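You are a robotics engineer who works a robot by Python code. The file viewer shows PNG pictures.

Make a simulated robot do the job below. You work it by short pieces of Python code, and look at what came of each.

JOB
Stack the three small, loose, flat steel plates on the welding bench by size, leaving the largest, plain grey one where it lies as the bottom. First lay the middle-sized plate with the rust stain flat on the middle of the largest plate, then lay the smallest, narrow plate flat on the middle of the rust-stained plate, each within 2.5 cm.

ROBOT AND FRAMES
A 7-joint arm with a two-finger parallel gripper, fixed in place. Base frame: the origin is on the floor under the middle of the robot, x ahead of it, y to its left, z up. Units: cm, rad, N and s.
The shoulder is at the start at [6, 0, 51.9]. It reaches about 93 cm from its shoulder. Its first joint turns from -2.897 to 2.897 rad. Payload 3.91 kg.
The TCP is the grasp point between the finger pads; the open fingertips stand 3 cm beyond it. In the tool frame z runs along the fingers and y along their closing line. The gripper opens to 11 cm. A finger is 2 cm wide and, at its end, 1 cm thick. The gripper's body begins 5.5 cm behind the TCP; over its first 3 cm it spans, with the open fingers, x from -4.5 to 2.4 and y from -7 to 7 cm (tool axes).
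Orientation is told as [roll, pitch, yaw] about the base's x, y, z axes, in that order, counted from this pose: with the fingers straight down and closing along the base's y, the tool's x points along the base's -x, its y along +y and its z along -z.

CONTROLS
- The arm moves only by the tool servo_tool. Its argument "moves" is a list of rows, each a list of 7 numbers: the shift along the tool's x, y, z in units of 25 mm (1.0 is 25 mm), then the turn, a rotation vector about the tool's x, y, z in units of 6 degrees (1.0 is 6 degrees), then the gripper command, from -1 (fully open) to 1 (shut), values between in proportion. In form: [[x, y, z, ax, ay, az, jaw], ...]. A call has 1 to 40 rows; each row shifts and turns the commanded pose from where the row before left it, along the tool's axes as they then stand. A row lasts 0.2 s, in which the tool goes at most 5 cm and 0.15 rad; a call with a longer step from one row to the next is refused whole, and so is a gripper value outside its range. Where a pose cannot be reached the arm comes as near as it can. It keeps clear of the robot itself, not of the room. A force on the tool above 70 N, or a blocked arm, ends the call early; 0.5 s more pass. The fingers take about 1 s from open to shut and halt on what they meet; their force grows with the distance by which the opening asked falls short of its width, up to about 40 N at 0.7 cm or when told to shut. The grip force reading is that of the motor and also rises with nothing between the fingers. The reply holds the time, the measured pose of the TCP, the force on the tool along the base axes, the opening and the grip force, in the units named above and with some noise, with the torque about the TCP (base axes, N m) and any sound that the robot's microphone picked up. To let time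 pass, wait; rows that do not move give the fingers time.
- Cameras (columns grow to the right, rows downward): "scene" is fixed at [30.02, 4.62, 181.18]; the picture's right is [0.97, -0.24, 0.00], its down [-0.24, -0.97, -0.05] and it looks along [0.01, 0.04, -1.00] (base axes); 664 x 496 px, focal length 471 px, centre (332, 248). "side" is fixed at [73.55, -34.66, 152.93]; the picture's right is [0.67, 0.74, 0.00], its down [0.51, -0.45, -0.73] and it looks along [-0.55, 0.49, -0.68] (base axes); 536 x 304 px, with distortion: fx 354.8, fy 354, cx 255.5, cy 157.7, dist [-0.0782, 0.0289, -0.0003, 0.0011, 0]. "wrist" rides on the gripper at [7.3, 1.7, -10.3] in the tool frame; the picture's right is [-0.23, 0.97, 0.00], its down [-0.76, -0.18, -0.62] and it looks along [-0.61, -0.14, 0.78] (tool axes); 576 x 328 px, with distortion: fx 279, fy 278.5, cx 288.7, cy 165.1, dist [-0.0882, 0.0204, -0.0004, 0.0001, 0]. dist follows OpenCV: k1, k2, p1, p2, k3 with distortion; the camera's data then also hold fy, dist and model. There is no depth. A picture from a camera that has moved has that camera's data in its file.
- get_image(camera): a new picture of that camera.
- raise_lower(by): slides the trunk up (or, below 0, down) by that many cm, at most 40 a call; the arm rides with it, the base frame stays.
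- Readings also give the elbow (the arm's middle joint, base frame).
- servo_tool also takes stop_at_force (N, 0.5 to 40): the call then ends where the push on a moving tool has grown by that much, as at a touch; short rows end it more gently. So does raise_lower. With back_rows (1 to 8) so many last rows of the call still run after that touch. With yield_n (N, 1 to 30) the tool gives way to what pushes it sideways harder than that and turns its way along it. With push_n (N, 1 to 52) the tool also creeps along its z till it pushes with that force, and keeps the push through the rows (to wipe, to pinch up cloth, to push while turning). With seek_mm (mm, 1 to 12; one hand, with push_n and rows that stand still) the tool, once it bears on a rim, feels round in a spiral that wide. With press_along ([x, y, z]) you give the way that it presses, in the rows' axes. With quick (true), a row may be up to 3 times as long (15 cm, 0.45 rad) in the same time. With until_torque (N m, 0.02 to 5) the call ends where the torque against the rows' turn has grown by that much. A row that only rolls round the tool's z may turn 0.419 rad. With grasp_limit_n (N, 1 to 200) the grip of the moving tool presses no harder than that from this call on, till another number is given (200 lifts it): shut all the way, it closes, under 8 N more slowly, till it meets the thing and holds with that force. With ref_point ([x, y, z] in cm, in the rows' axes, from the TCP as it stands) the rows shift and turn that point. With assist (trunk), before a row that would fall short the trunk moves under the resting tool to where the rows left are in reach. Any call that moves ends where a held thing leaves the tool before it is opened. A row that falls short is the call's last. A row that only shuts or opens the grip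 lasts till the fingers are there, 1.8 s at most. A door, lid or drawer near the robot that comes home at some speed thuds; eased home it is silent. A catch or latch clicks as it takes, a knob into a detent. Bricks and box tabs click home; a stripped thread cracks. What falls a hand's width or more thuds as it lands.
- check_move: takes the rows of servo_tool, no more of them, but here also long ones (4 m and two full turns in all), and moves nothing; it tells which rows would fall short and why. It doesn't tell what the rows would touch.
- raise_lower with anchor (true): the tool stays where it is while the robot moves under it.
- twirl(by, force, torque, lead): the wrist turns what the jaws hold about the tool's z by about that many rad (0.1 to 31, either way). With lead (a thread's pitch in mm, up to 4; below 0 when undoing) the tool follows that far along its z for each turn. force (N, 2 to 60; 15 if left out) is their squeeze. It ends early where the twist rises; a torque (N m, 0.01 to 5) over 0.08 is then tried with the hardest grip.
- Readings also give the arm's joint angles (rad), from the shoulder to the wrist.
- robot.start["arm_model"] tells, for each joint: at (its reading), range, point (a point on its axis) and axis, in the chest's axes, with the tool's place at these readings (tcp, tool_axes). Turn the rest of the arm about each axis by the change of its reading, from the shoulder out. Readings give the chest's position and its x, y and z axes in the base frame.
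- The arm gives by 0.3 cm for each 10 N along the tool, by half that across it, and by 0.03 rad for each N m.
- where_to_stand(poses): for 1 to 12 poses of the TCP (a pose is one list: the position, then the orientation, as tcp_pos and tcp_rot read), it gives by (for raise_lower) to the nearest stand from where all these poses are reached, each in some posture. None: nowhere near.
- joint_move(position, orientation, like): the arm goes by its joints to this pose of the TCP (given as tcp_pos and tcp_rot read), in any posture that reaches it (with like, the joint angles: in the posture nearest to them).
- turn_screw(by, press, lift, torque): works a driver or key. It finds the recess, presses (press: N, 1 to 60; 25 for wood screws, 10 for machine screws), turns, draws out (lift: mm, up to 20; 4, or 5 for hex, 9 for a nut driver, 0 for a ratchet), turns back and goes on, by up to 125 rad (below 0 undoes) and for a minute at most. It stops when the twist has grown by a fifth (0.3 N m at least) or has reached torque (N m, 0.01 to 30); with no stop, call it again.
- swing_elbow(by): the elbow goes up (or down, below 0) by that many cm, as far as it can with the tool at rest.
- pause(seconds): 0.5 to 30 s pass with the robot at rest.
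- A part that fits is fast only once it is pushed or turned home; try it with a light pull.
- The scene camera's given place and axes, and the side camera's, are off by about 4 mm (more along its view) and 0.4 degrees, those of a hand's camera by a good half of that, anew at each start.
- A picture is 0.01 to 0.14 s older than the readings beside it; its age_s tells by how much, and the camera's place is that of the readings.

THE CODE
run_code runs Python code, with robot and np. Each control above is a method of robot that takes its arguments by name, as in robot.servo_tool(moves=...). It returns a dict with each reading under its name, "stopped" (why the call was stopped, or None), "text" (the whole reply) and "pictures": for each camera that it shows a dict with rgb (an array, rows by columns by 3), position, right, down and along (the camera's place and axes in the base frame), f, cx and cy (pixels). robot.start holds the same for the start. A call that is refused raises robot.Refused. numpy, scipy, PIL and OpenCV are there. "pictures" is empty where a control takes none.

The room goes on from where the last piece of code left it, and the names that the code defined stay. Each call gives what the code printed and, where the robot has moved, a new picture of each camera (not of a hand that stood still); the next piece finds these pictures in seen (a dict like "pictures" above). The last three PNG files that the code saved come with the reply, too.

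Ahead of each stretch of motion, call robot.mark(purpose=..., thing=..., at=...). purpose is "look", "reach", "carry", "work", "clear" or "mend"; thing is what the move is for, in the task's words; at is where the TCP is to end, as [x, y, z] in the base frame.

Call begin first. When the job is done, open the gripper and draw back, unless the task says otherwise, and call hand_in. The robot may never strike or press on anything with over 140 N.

Request:
begin()

```text
The code runs in /workdir/runs/start0.
clock: 0.0
tcp_pos: [27.55, 17.78, 83.0]
tcp_rot: [0.0, -0.001, 0.001]
force: [-0.4, 0.6, 0.1]
ft_torque: [0.02, 0.02, 0.0]
width: 10.98
gripper_force: 0.1
joint angles: [-0.768, -0.208, -0.061, 1.463, -0.012, 1.885, 0.705]
elbow: [3.44, -2.89, 89.39]
trunk travel left (down, up): [-7.4, 11.6]
chest position: [0.15, 0.11, 51.91]
chest axes: [[1.0, 0.0, -0.0002], [0.0, 1.0, -0.0016], [0.0002, 0.0016, 1.0]]
at 0 s; pictures: scene, wrist, side
```

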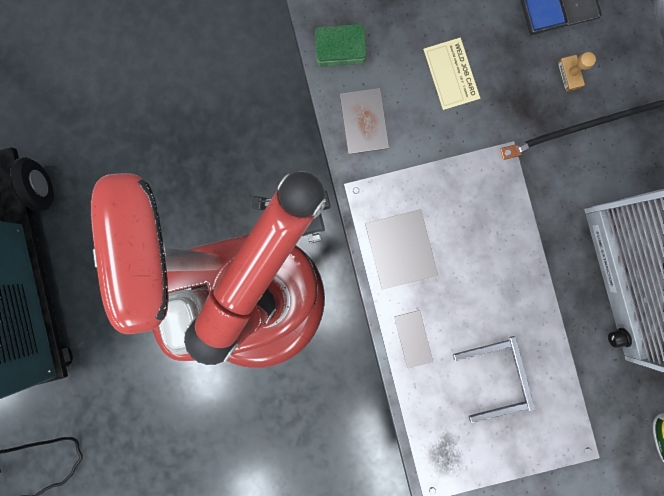

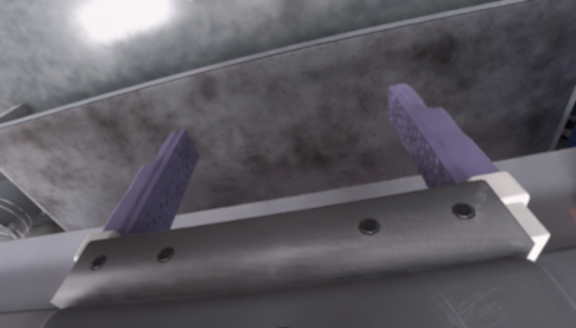

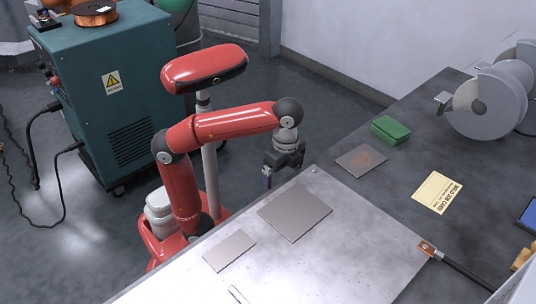

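```python
from PIL import Image
import cv2, pickle
S=robot.start
print(S.keys())
for k,v in S['pictures'].items():
    print(k,{a:b for a,b in v.items() if a!='rgb'})
print(S['arm_model'])
def crop(rgb,x0,y0,x1,y1,s,name):
    im=Image.fromarray(rgb[y0:y1,x0:x1].astype(np.uint8)).resize(((x1-x0)*s,(y1-y0)*s),Image.BICUBIC); im.save(name)
def avg(cam,n=8):
    ims=[robot.get_image(camera=cam)['pictures'][cam] for i in range(n)]
    d=dict(ims[-1]); d['rgb']=np.mean([i['rgb'].astype(float) for i in ims],0); return d
sc=avg('scene'); sd=avg('side')
crop(sc['rgb'],300,60,480,390,4,'a.png')
crop(sd['rgb'],180,120,410,290,6,'b.png')
```

```text
dict_keys(['stopped', 'text', 'clock', 'tcp_pos', 'tcp_rot', 'force', 'ft_torque', 'width', 'gripper_force', 'joint angles', 'elbow', 'trunk travel left (down, up)', 'chest position', 'chest axes', 'pictures', 'arm_model'])
scene {'position': array([ 30.02,   4.62, 181.18]), 'right': array([ 0.9695, -0.2449,  0.    ]), 'down': array([-0.2447, -0.9685, -0.0454]), 'along': array([ 0.0111,  0.044 , -0.999 ]), 'f': 471.3, 'cx': 332.0, 'cy': 248.0, 'age_s': 0.032}
wrist {'position': array([20.21, 19.33, 93.36]), 'right': array([2.282e-01, 9.736e-01, 3.000e-04]), 'down': array([ 0.7614, -0.1787,  0.6231]), 'along': array([ 0.6066, -0.1421, -0.7822]), 'f': 279.0, 'cx': 288.7, 'cy': 165.1, 'fy': 278.5, 'dist': array([-0.0882,  0.0204, -0.0004,  0.0001,  0.    ]), 'model': 'radial', 'age_s': 0.048}
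side {'position': array([ 73.55, -34.66, 152.93]), 'right': array([0.6687, 0.7436, 0.    ]), 'down': array([ 0.5054, -0.4545, -0.7335]), 'along': array([-0.5454,  0.4905, -0.6797]), 'f': 354.8, 'cx': 255.5, 'cy': 157.7, 'fy': 354.0, 'dist': array([-0.0782,  0.0289, -0.0003,  0.0011,  0.    ]), 'model': 'radial', 'age_s': 0.031}
{'at': [-0.76829, -0.207, -0.06039, 1.46328, -0.01257, 1.88461, 0.70529], 'range': [[-2.86234, 2.86234], [-1.46608, 2.05949], [-2.56563, 2.56563], [0.03491, 2.56563], [-2.86234, 2.86234], [-2.00713, 2.00713], [-3.00197, 3.00197]], 'point': [[5.99, -0.06, -16.73], [5.99, -0.08, 0.02], [4.32, -1.7, 11.01], [3.27, -3.07, 37.44], [10.42, 2.93, 44.48], [27.44, 17.41, 51.77], [27.44, 17.42, 44.77]], 'axis': [[0.0002, 0.0016, -1.0], [-0.6949, 0.7191, 0.001], [-0.1481, -0.1444, 0.9784], [-0.6512, 0.7588, 0.0134], [0.7242, 0.616, 0.3102], [-0.6483, 0.7614, 0.0015], [0.0003, 0.0022, -1.0]], 'slides': [False, False, False, False, False, False, False], 'tcp': [27.44, 17.45, 31.27], 'tool_axes': [[-1.0, 0.0, -0.0003], [0.0, 1.0, 0.0022], [0.0003, 0.0022, -1.0]]}
at 0 s; pictures: a.png, b.png
```

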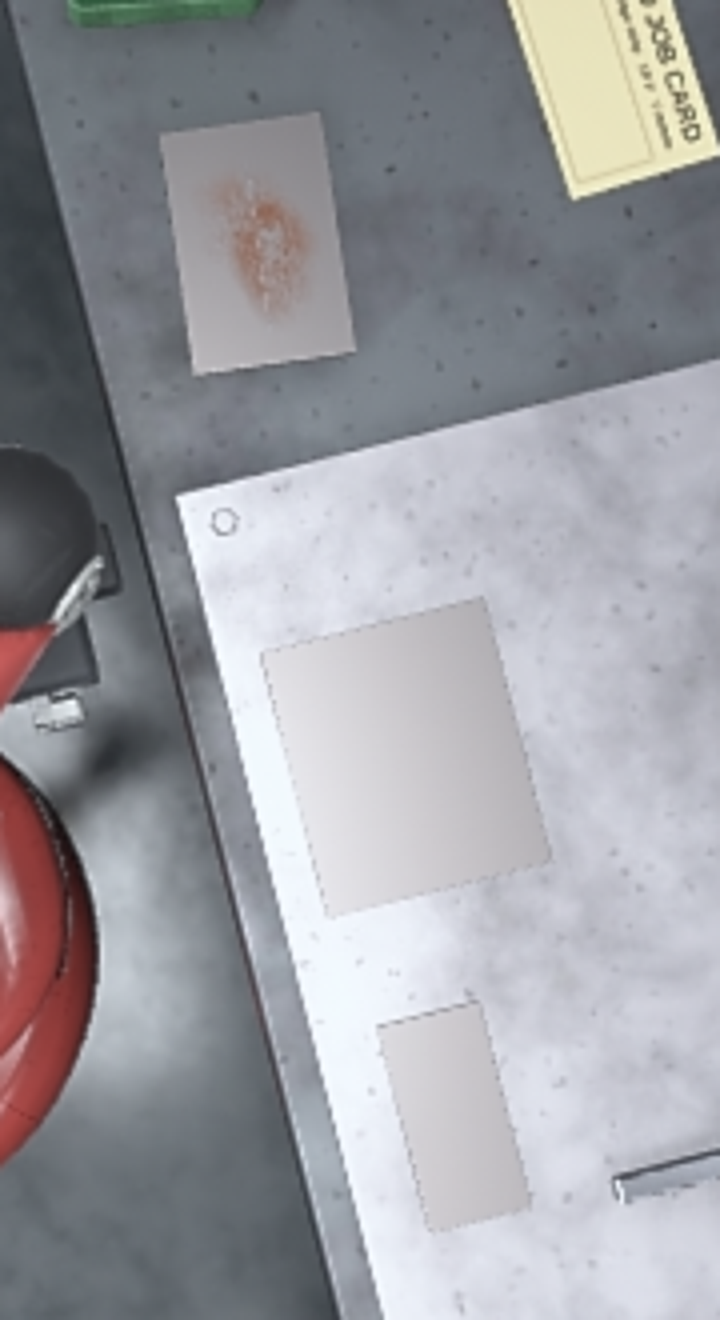

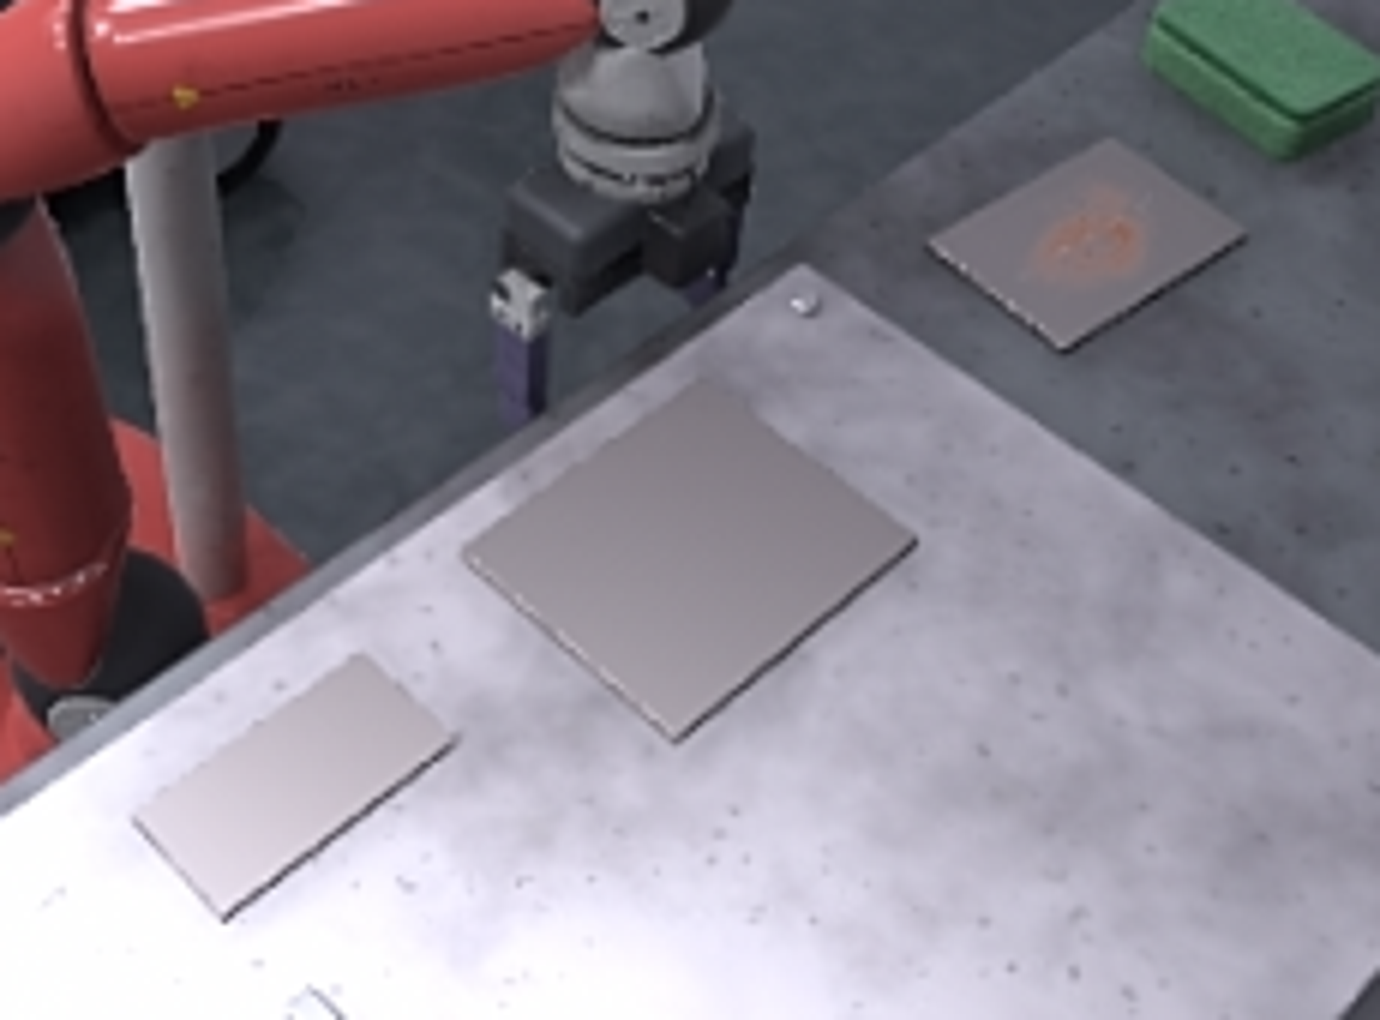

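```python
np.set_printoptions(precision=2,suppress=True,linewidth=150)
def ray(c,u,v):
    K=np.array([[c['f'],0,c['cx']],[0,c.get('fy',c['f']),c['cy']],[0,0,1.]])
    d=np.array(c.get('dist',np.zeros(5)),float)
    x,y=cv2.undistortPoints(np.array([[[u,v]]],float),K,d)[0,0]
    r=x*np.array(c['right'])+y*np.array(c['down'])+np.array(c['along'])
    return np.array(c['position'],float),r/np.linalg.norm(r)
def proj(c,P):
    P=np.atleast_2d(P)-np.array(c['position'])
    Q=np.stack([P@c['right'],P@c['down'],P@c['along']],1)
    K=np.array([[c['f'],0,c['cx']],[0,c.get('fy',c['f']),c['cy']],[0,0,1.]])
    d=np.array(c.get('dist',np.zeros(5)),float)
    return cv2.projectPoints(Q,np.zeros(3),np.zeros(3),K,d)[0][:,0]
def tri(rays):
    A=np.zeros((3,3));b=np.zeros(3)
    for o,r in rays:
        M=np.eye(3)-np.outer(r,r);A+=M;b+=M@o
    p=np.linalg.solve(A,b)
    return p,[np.linalg.norm(np.cross(p-o,r)) for o,r in rays]
def onz(c,u,v,z):
    o,r=ray(c,u,v);return o+r*(z-o[2])/r[2]
A={'rust':[(160,134),(320,112),(355,350),(195,375)],'big':[(262,652),(484,597),(552,860),(329,917)],'small':[(378,1025),(481,1001),(532,1207),(429,1232)],'sheet':[(176,496)]}
B={'rust':[(1110,138),(1247,232),(1063,345),(927,243)],'big':[(705,370),(918,538),(676,737),(463,548)],'small':[(360,651),(457,737),(224,914),(133,817)],'sheet':[(805,263)]}
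P={}
for k in A:
    P[k]=[]
    for a,b in zip(A[k],B[k]):
        p,e=tri([ray(sc,300+a[0]/4-.5,60+a[1]/4-.5),ray(sd,180+b[0]/6-.5,120+b[1]/6-.5)])
        print(k,p,np.array(e));P[k].append(p)
    P[k]=np.array(P[k])
    if len(P[k])==4:
        print(' c',P[k].mean(0),[round(np.linalg.norm(P[k][i]-P[k][(i+1)%4]),2) for i in range(4)],[round(np.degrees(np.arctan2(*(P[k][(i+1)%4]-P[k][i])[1::-1])),1) for i in range(4)])
Image.fromarray(sd['rgb'].astype(np.uint8)).resize((536*3,304*3),Image.BICUBIC).save('a.png')
Image.fromarray(sc['rgb'].astype(np.uint8)).resize((664*2,496*2),Image.BICUBIC).save('b.png')
```

```text
rust [39.33 37.08 90.71] [0.7 0.7]
rust [47.12 36.21 90.79] [0.7 0.7]
rust [45.86 24.44 90.88] [0.67 0.67]
rust [38.13 25.22 90.7 ] [0.63 0.63]
 c [42.61 30.74 90.77] [np.float64(7.84), np.float64(11.83), np.float64(7.78), np.float64(11.92)] [np.float64(-6.4), np.float64(-96.1), np.float64(174.3), np.float64(84.2)]
big [37.85 11.29 92.38] [0.55 0.55]
big [48.7  11.25 91.98] [0.61 0.61]
big [48.7  -1.6  92.03] [0.57 0.57]
big [37.89 -1.58 92.08] [0.5 0.5]
 c [43.28  4.84 92.12] [np.float64(10.86), np.float64(12.85), np.float64(10.81), np.float64(12.87)] [np.float64(-0.2), np.float64(-90.0), np.float64(179.9), np.float64(90.2)]
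small [38.83 -7.15 91.89] [0.59 0.59]
small [43.81 -7.16 92.15] [0.53 0.53]
small [ 43.76 -17.02  92.08] [0.48 0.48]
small [ 38.84 -17.03  91.79] [0.47 0.47]
 c [ 41.31 -12.09  91.98] [np.float64(4.98), np.float64(9.86), np.float64(4.93), np.float64(9.88)] [np.float64(-0.1), np.float64(-90.3), np.float64(-179.9), np.float64(90.0)]
sheet [35.81 19.67 91.39] [0.53 0.53]
at 0 s; pictures: a.png, b.png
```

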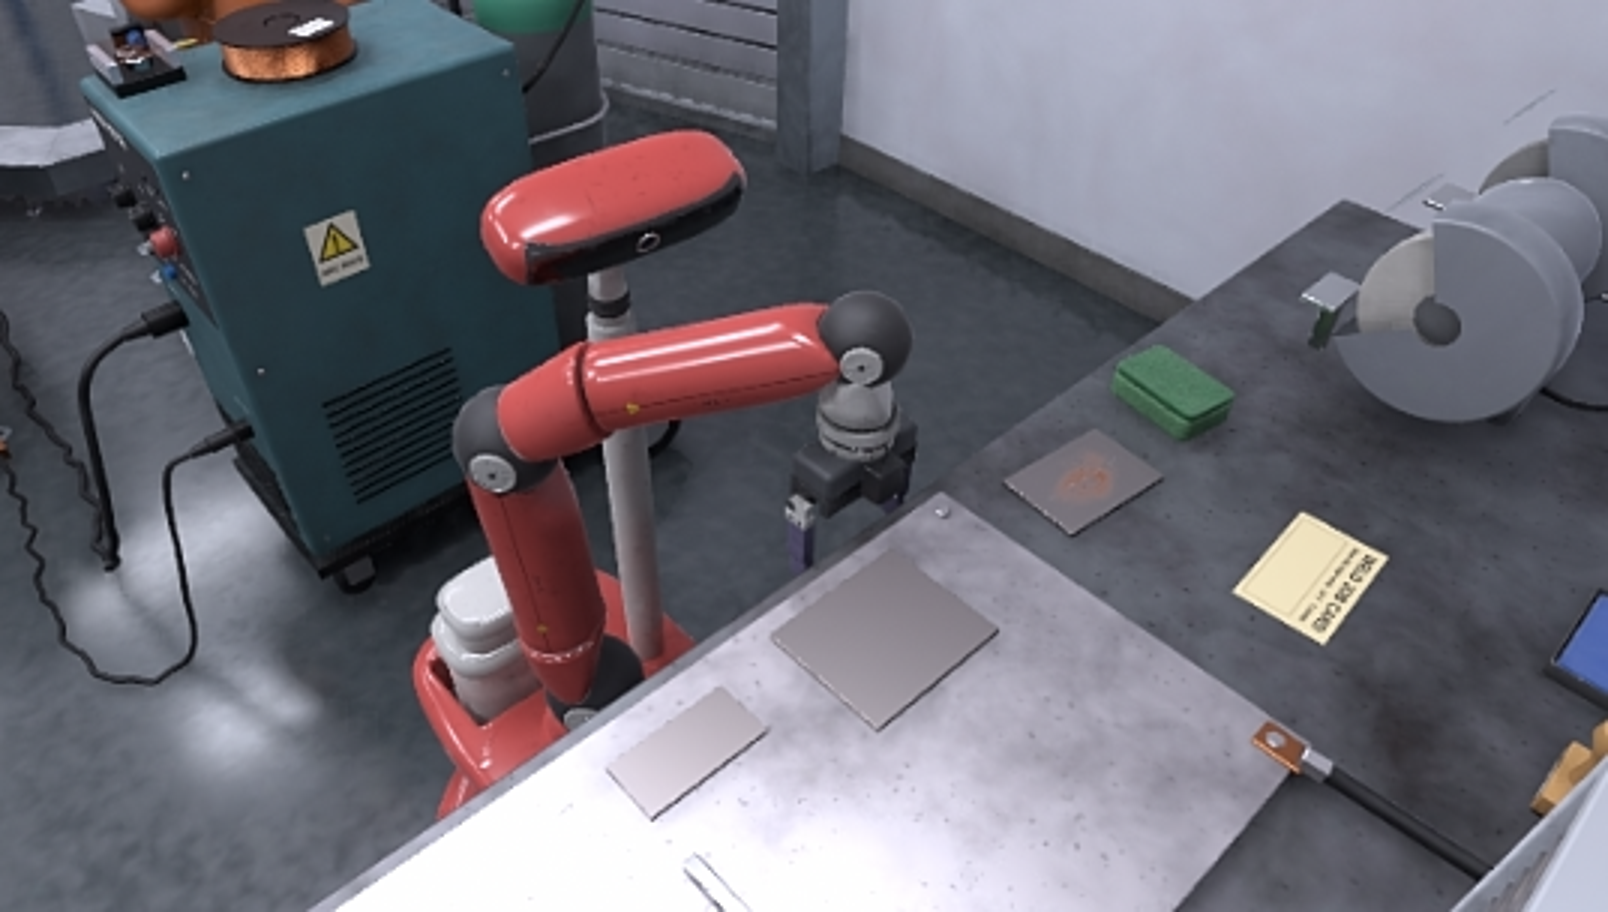

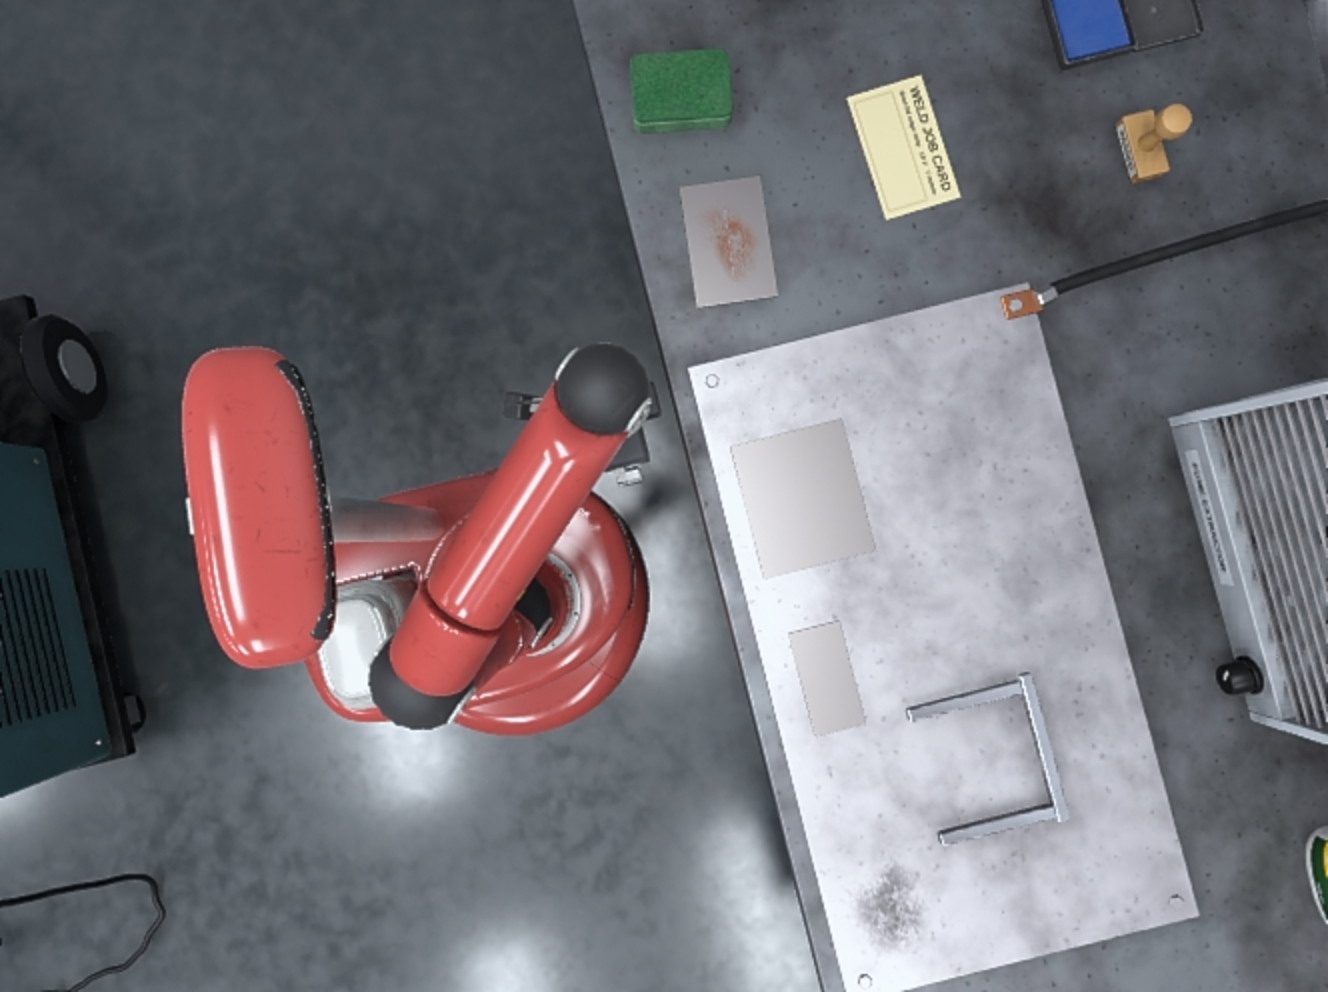

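```python
from scipy.spatial.transform import Rotation as Rot
from scipy.optimize import least_squares
from scipy.ndimage import map_coordinates
y84=np.radians(84);y90=np.pi/2
for z in (93,95,97,99,101):
    for nm,p in (('rust',[42.7,30.9,z,0,0,y84]),('big',[43.3,4.8,z,0,0,y90]),('small',[41.3,-12.1,z,0,0,y90]),('start',[28,18,z,0,0,0.3])):
        try: r=robot.where_to_stand(poses=[p]); print(z,nm,r['text'])
        except Exception as e: print(z,nm,e)
AM=S['arm_model']
def fk(q):
    R=np.eye(3);t=np.zeros(3)
    for i in range(7):
        a=np.array(AM['axis'][i]);a=a/np.linalg.norm(a);p=np.array(AM['point'][i])
        Ri=Rot.from_rotvec(a*(q[i]-AM['at'][i])).as_matrix()
        t=R@(p-Ri@p)+t;R=R@Ri
    return R@np.array(AM['tcp'])+t,R@np.array(AM['tool_axes']).T
R0=np.diag([-1.,1,-1])
def rpy(r): return Rot.from_euler('xyz',r).as_matrix()@R0
def ik(p,R,zc,q0):
    def f(q):
        t,Rq=fk(q);return np.r_[t+[.15,.11,zc]-p,30*Rot.from_matrix(Rq@R.T).as_rotvec(),0.01*q[2]]
    s=least_squares(f,q0);return s.x,np.linalg.norm(s.fun[:6])
for z in (93,95,97,99,101):
    for nm,p in (('rust',[42.7,30.9,z,0,0,y84]),('big',[43.3,4.8,z,0,0,y90]),('small',[41.3,-12.1,z,0,0,y90]),('start',[28,18,z,0,0,0.3])):
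        print(z,nm,*ik(p[:3],rpy(p[3:]),63.5,AM['at']))
```

```text
93 rust by: None
93 big by: 10.0
93 small by: 10.0
93 start by: 10.0
95 rust by: None
95 big by: 10.0
95 small by: 10.0
95 start by: 10.0
97 rust by: None
97 big by: None
97 small by: None
97 start by: 10.0
99 rust by: None
99 big by: None
99 small by: None
99 start by: None
101 rust by: None
101 big by: None
101 small by: None
101 start by: None
93 rust [-0.7   0.38  0.    0.81 -0.    1.96 -0.76] 7.086259055498482e-11
93 big [-0.13  0.04 -0.    1.27 -0.    1.84 -1.44] 3.625946526875656e-12
93 small [ 0.33  0.03  0.    1.28 -0.    1.83 -1.9 ] 8.52509949533618e-12
93 start [-0.69 -0.21  0.    1.52 -0.    1.83  0.39] 3.8710969825938166e-11
95 rust [-0.7   0.43 -0.    0.65 -0.    2.06 -0.76] 1.5900364680329414e-14
95 big [-0.13  0.06 -0.    1.18 -0.    1.9  -1.44] 6.8951592342604096e-12
95 small [ 0.33  0.05 -0.    1.19 -0.    1.9  -1.9 ] 3.3625882549330436e-14
95 start [-0.69 -0.19 -0.    1.44 -0.    1.89  0.39] 2.995640065722657e-10
97 rust [-0.7   0.54  0.    0.38 -0.    2.22 -0.76] 6.602017625922663e-14
97 big [-0.13  0.09 -0.    1.08 -0.    1.97 -1.44] 1.8366280662858012e-11
97 small [ 0.33  0.08 -0.    1.09 -0.    1.97 -1.9 ] 2.2952746092863306e-12
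97 start [-0.69 -0.16  0.    1.35 -0.    1.95  0.39] 7.693515613534776e-15
99 rust [-0.69  0.6   0.06  0.21 -0.05  2.31 -0.76] 1.1326621904612402
99 big [-0.13  0.13 -0.    0.96 -0.    2.05 -1.44] 1.199534073876639e-10
99 small [ 0.33  0.12  0.    0.97 -0.    2.05 -1.9 ] 1.1135798589142642e-11
99 start [-0.69 -0.13 -0.    1.26 -0.    2.02  0.39] 1.0827681919439908e-14
101 rust [-0.69  0.58  0.07  0.21 -0.05  2.31 -0.76] 2.535557821737438
101 big [-0.13  0.18 -0.    0.82 -0.    2.14 -1.44] 2.331536043445322e-14
101 small [ 0.33  0.17  0.    0.84 -0.    2.14 -1.9 ] 1.2277698670622606e-12
101 start [-0.69 -0.1   0.    1.15 -0.    2.09  0.39] 6.352499239640885e-13
at 0 s; pictures: scene, wrist, side
```

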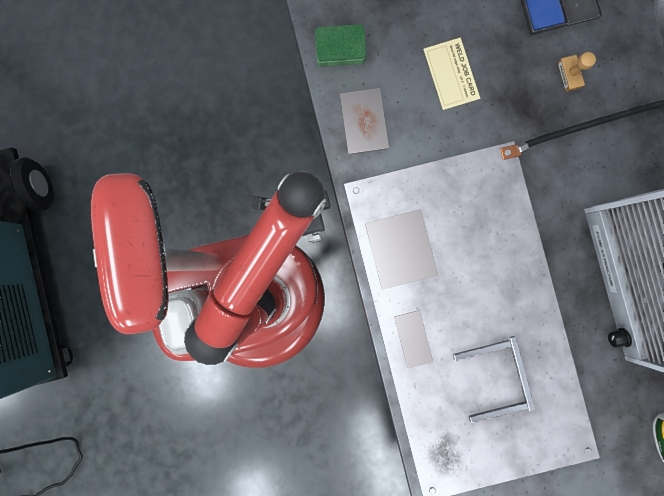

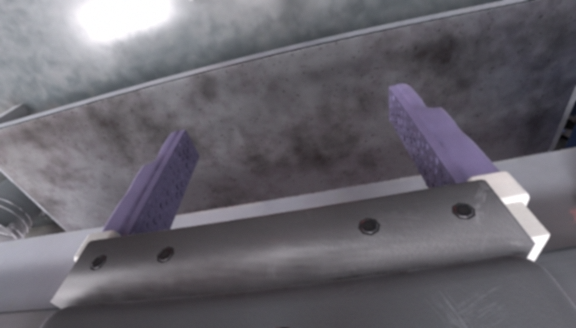

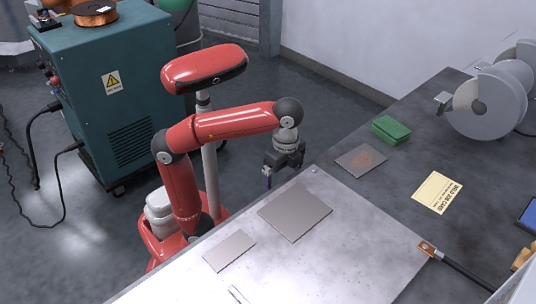

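```python
wr0=avg('wrist')
Image.fromarray(np.clip(wr0['rgb']*1.4,0,255).astype(np.uint8)).resize((576*3,328*3),Image.BICUBIC).save('a.png')
crop(np.clip(wr0['rgb']*1.6,0,255),476,120,576,300,7,'b.png')
sd=avg('side',16); sc=avg('scene',16)
crop(np.clip(sd['rgb']*1.6,0,255),325,135,395,185,18,'c.png')
```

```text
at 0 s; pictures: a.png, b.png, c.png
```

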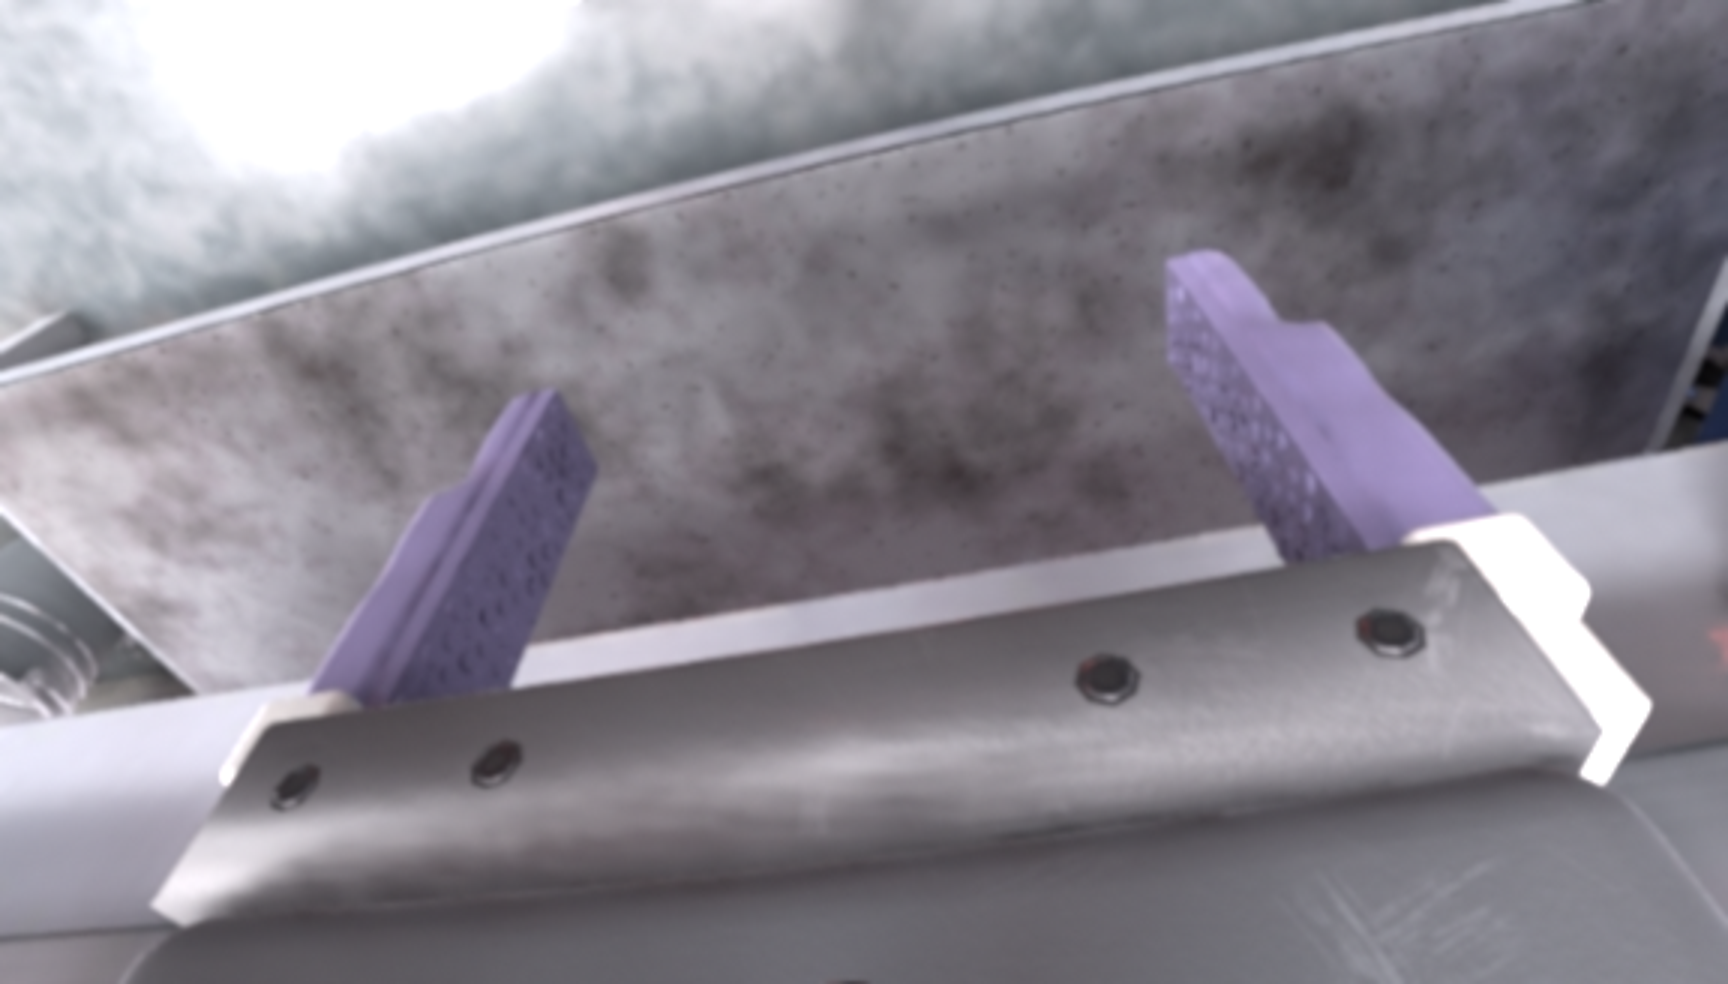

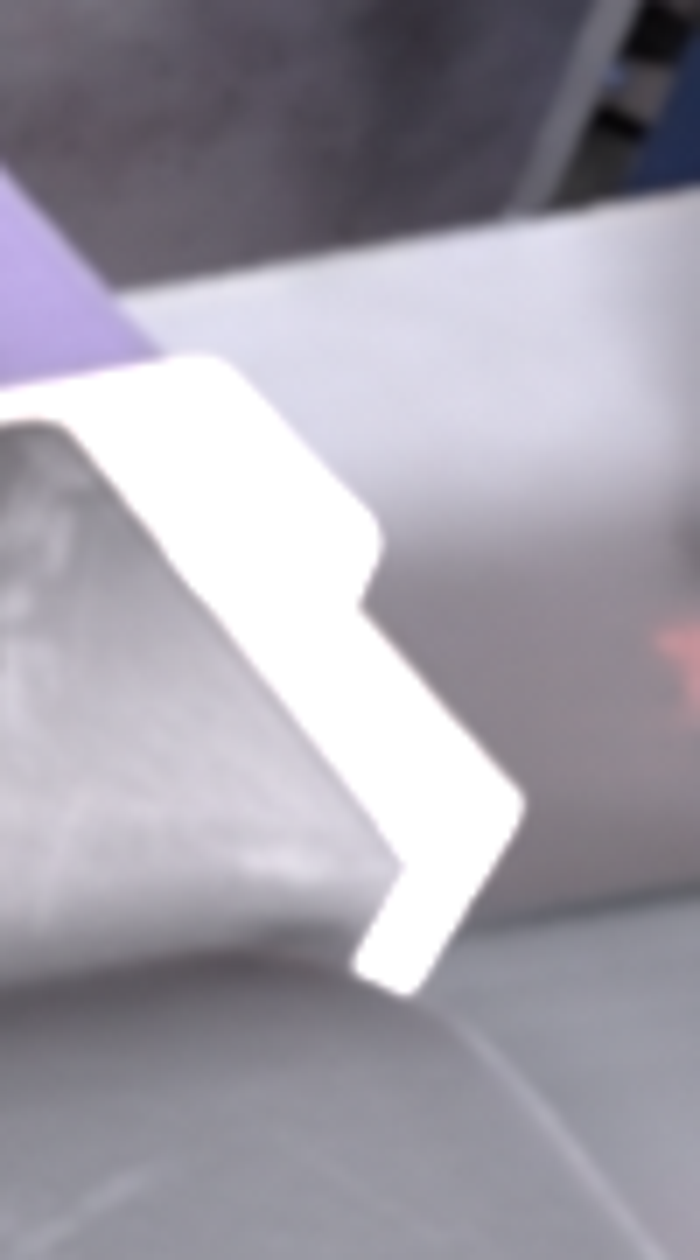

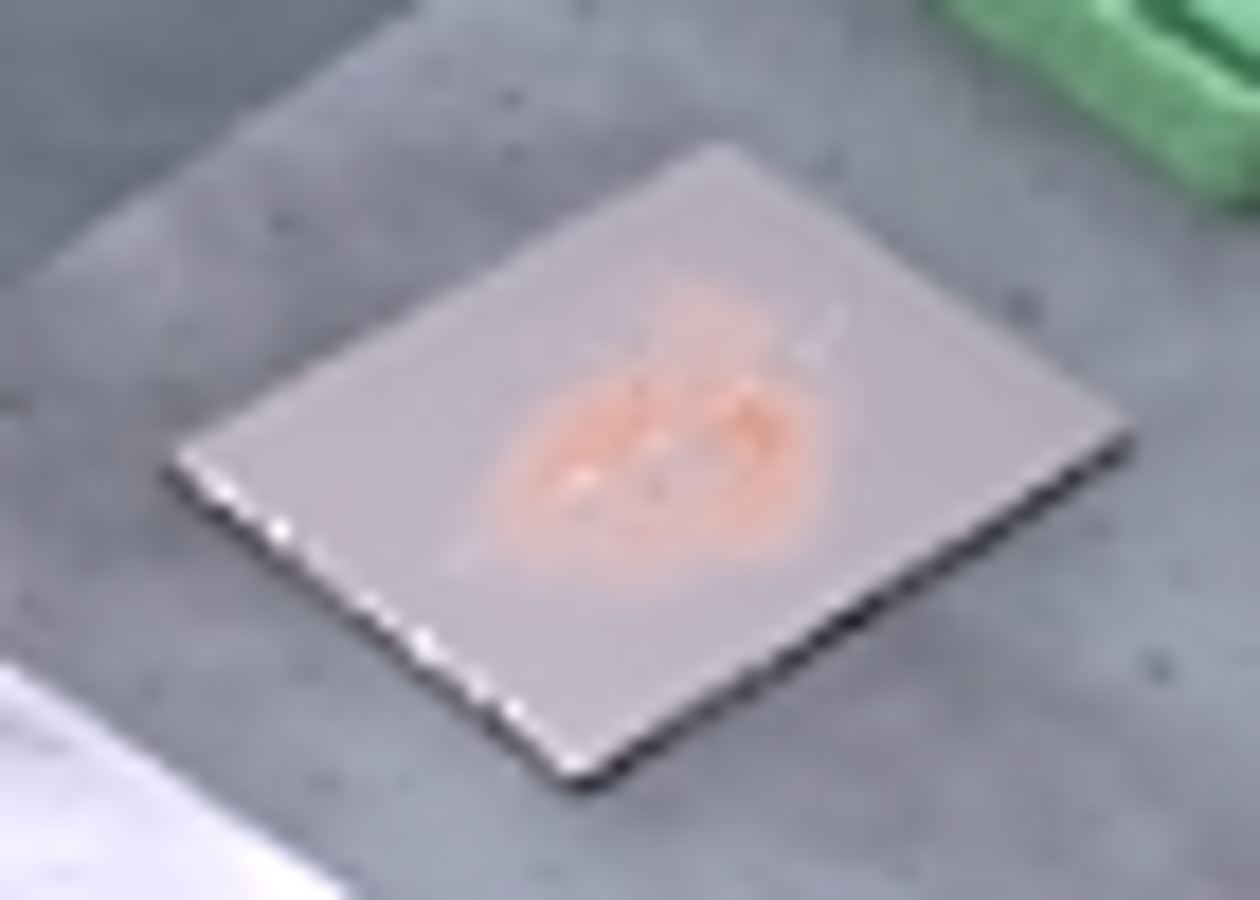

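```python
for z in (89,90,91):
    print(z,[onz(sc,u,v,z) for u,v in ((300+5/4,60+0/4),(300+120/4,60+470/4),(300+340/4,60+1320/4))])
def onx(c,u,v,x):
    o,r=ray(c,u,v);return o+r*(x-o[0])/r[0]
for x in (33,33.5,34):
    print(x,[onx(wr0,u/3,v/3,x) for u,v in ((1720,743),(1630,763),(5,938),(140,929),(1720,443),(900,582),(5,725))])
print([onz(sd,325+u/18,135+v/18,90) for u,v in ((0,292),(420,0))])
print([onz(sd,u/3,v/3,90) for u,v in ((310,910),(1345,200))])
# fingertip corners in wrist picture
for u,v in ((1166,262),(1168,358),(555,390),(598,466)): print(onz(wr0,u/3-.5,v/3-.5,80.0)-np.array(S['tcp_pos']))
# sphere check
q=S['joint angles']; w=np.array(S['tcp_pos'])+[0,0,20.5]
print(proj(sc,w)*2,proj(sd,w)*3,proj(sc,S['elbow'])*2,proj(sd,S['elbow'])*3)
def Rlean(yaw,lx=0,ly=0):
    # lx: fingers point toward base +x ; ly: toward +y   (deg)
    return Rot.from_rotvec(np.radians([ly,-lx,0])).as_matrix()@rpy([0,0,np.radians(yaw)])
def zmax(x,y,R,zc=63.5,lim=2.0):
    lo,hi=88,110
    for i in range(12):
        m=(lo+hi)/2;q,e=ik([x,y,m],R,zc,[-.5,.2,0,1,0,1.9,-.7])
        if e<.02 and q[5]<lim: lo=m
        else: hi=m
    return round(lo,1)
for x,y in ((42.7,31),(42.7,29),(42.7,27),(42.7,25),(41,27),(43,20),(43,12),(43.3,5),(41.3,-12),(36,25),(30,20)):
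    a=np.arctan2(y,x-6)
    print(x,y,[zmax(x,y,Rlean(84,l*np.cos(a),l*np.sin(a))) for l in (0,3,6,10)],[zmax(x,y,Rlean(84,0,l)) for l in (3,6,10)])
```

```text
89 [array([34.29, 46.56, 89.  ]), array([34.07, 22.26, 89.  ]), array([ 34.24, -20.44,  89.  ])]
90 [array([34.25, 46.11, 90.  ]), array([34.03, 22.07, 90.  ]), array([ 34.2 , -20.17,  90.  ])]
91 [array([34.2 , 45.65, 91.  ]), array([33.98, 21.88, 91.  ]), array([ 34.15, -19.9 ,  91.  ])]
33 [array([33.  , 29.52, 86.65]), array([33.  , 28.14, 86.74]), array([33.  , -2.41, 86.59]), array([33.  ,  1.28, 86.63]), array([33.  , 34.31, 80.31]), array([33.  , 17.1 , 80.16]), array([33.  , -9.09, 80.21])]
33.5 [array([33.5 , 29.92, 86.39]), array([33.5 , 28.48, 86.48]), array([33.5 , -3.26, 86.33]), array([33.5 ,  0.58, 86.37]), array([33.5, 34.9, 79.8]), array([33.5 , 17.01, 79.64]), array([ 33.5, -10.2,  79.7])]
34 [array([34.  , 30.32, 86.13]), array([34.  , 28.82, 86.22]), array([34.  , -4.11, 86.06]), array([34.  , -0.13, 86.11]), array([34.  , 35.49, 79.29]), array([34.  , 16.93, 79.12]), array([ 34.  , -11.31,  79.18])]
[array([33.56, 26.25, 90.  ]), array([33.53, 36.51, 90.  ])]
[array([ 33.71, -36.53,  90.  ]), array([33.92, 97.8 , 90.  ])]
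[-0.78  5.2  -3.  ]
[ 1.12  5.2  -3.  ]
[-0.81 -6.   -3.  ]
[ 1.02 -5.95 -3.  ]
[[596.25 392.1 ]] [[870.19 337.12]] [[416.32 681.73]] [[512.65 437.5 ]]
42.7 31 [93.9, 95.5, 97.1, 99.1] [94.9, 96.0, 97.4]
42.7 29 [94.5, 96.1, 97.7, 99.8] [95.5, 96.6, 97.9]
42.7 27 [95.1, 96.7, 98.3, 100.3] [96.1, 97.0, 98.4]
42.7 25 [95.6, 97.2, 98.8, 100.8] [96.5, 97.4, 98.7]
41 27 [95.7, 97.3, 98.9, 100.9] [96.7, 97.7, 99.0]
43 20 [96.5, 98.1, 99.7, 101.7] [97.3, 98.0, 99.1]
43 12 [97.4, 99.0, 100.6, 102.6] [97.9, 98.4, 99.1]
43.3 5 [97.7, 99.3, 100.9, 102.9] [97.9, 98.1, 98.4]
41.3 -12 [97.8, 99.4, 100.9, 103.0] [97.3, 96.7, 96.1]
36 25 [97.4, 99.0, 100.5, 102.6] [98.4, 99.4, 100.8]
30 20 [98.5, 100.0, 101.6, 103.7] [99.5, 100.5, 101.8]
at 0 s; pictures: none, as the robot has not moved
```

```python
sc0,sd0=sc,sd
robot.mark(purpose="reach",thing="middle-sized plate with the rust stain",at=[42.6,30.8,93.0])
r=robot.raise_lower(by=11.6); print(r['text'])
sc1,sd1,wr1=avg('scene'),avg('side'),avg('wrist'); r1=r
```

```text
clock: 1.9
tcp_pos: [27.46, 17.76, 94.64]
tcp_rot: [0.0, -0.001, 0.001]
force: [-0.4, 0.0, -0.6]
ft_torque: [0.01, 0.03, 0.02]
width: 10.98
gripper_force: 0.0
joint angles: [-0.775, -0.208, -0.065, 1.466, -0.014, 1.883, 0.709]
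elbow: [3.23, -3.04, 101.14]
trunk travel left (down, up): [-19.0, 0.0]
chest position: [0.07, 0.0, 63.51]
chest axes: [[1.0, 0.0, -0.0003], [0.0, 1.0, -0.0016], [0.0003, 0.0016, 1.0]]
at 2 s; pictures: scene, wrist, side
```

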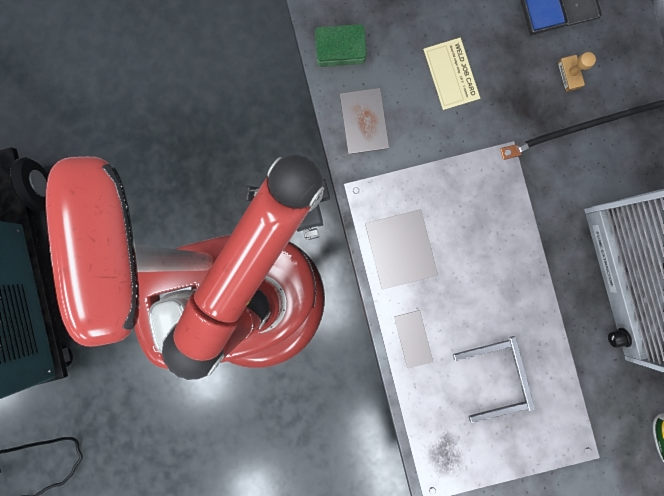

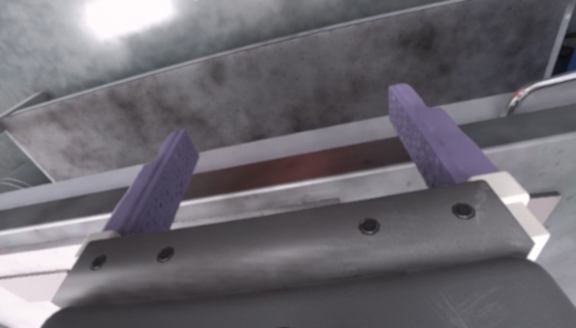

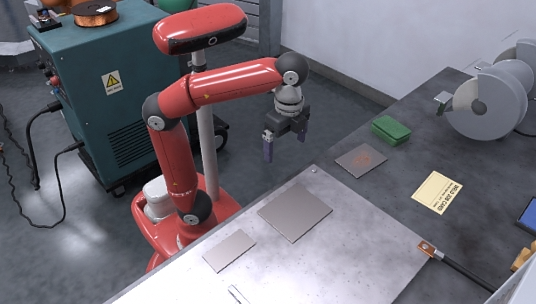

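```python
Image.fromarray(np.clip(wr1['rgb']*1.1,0,255).astype(np.uint8)).resize((576*3,328*3),Image.BICUBIC).save('a.png')
crop(np.clip(wr1['rgb']*1.3,0,255),456,60,576,260,7,'b.png')
crop(np.clip(sd1['rgb']*1.5,0,255),240,45,340,185,9,'c.png')
```

```text
at 2 s; pictures: a.png, b.png, c.png
```

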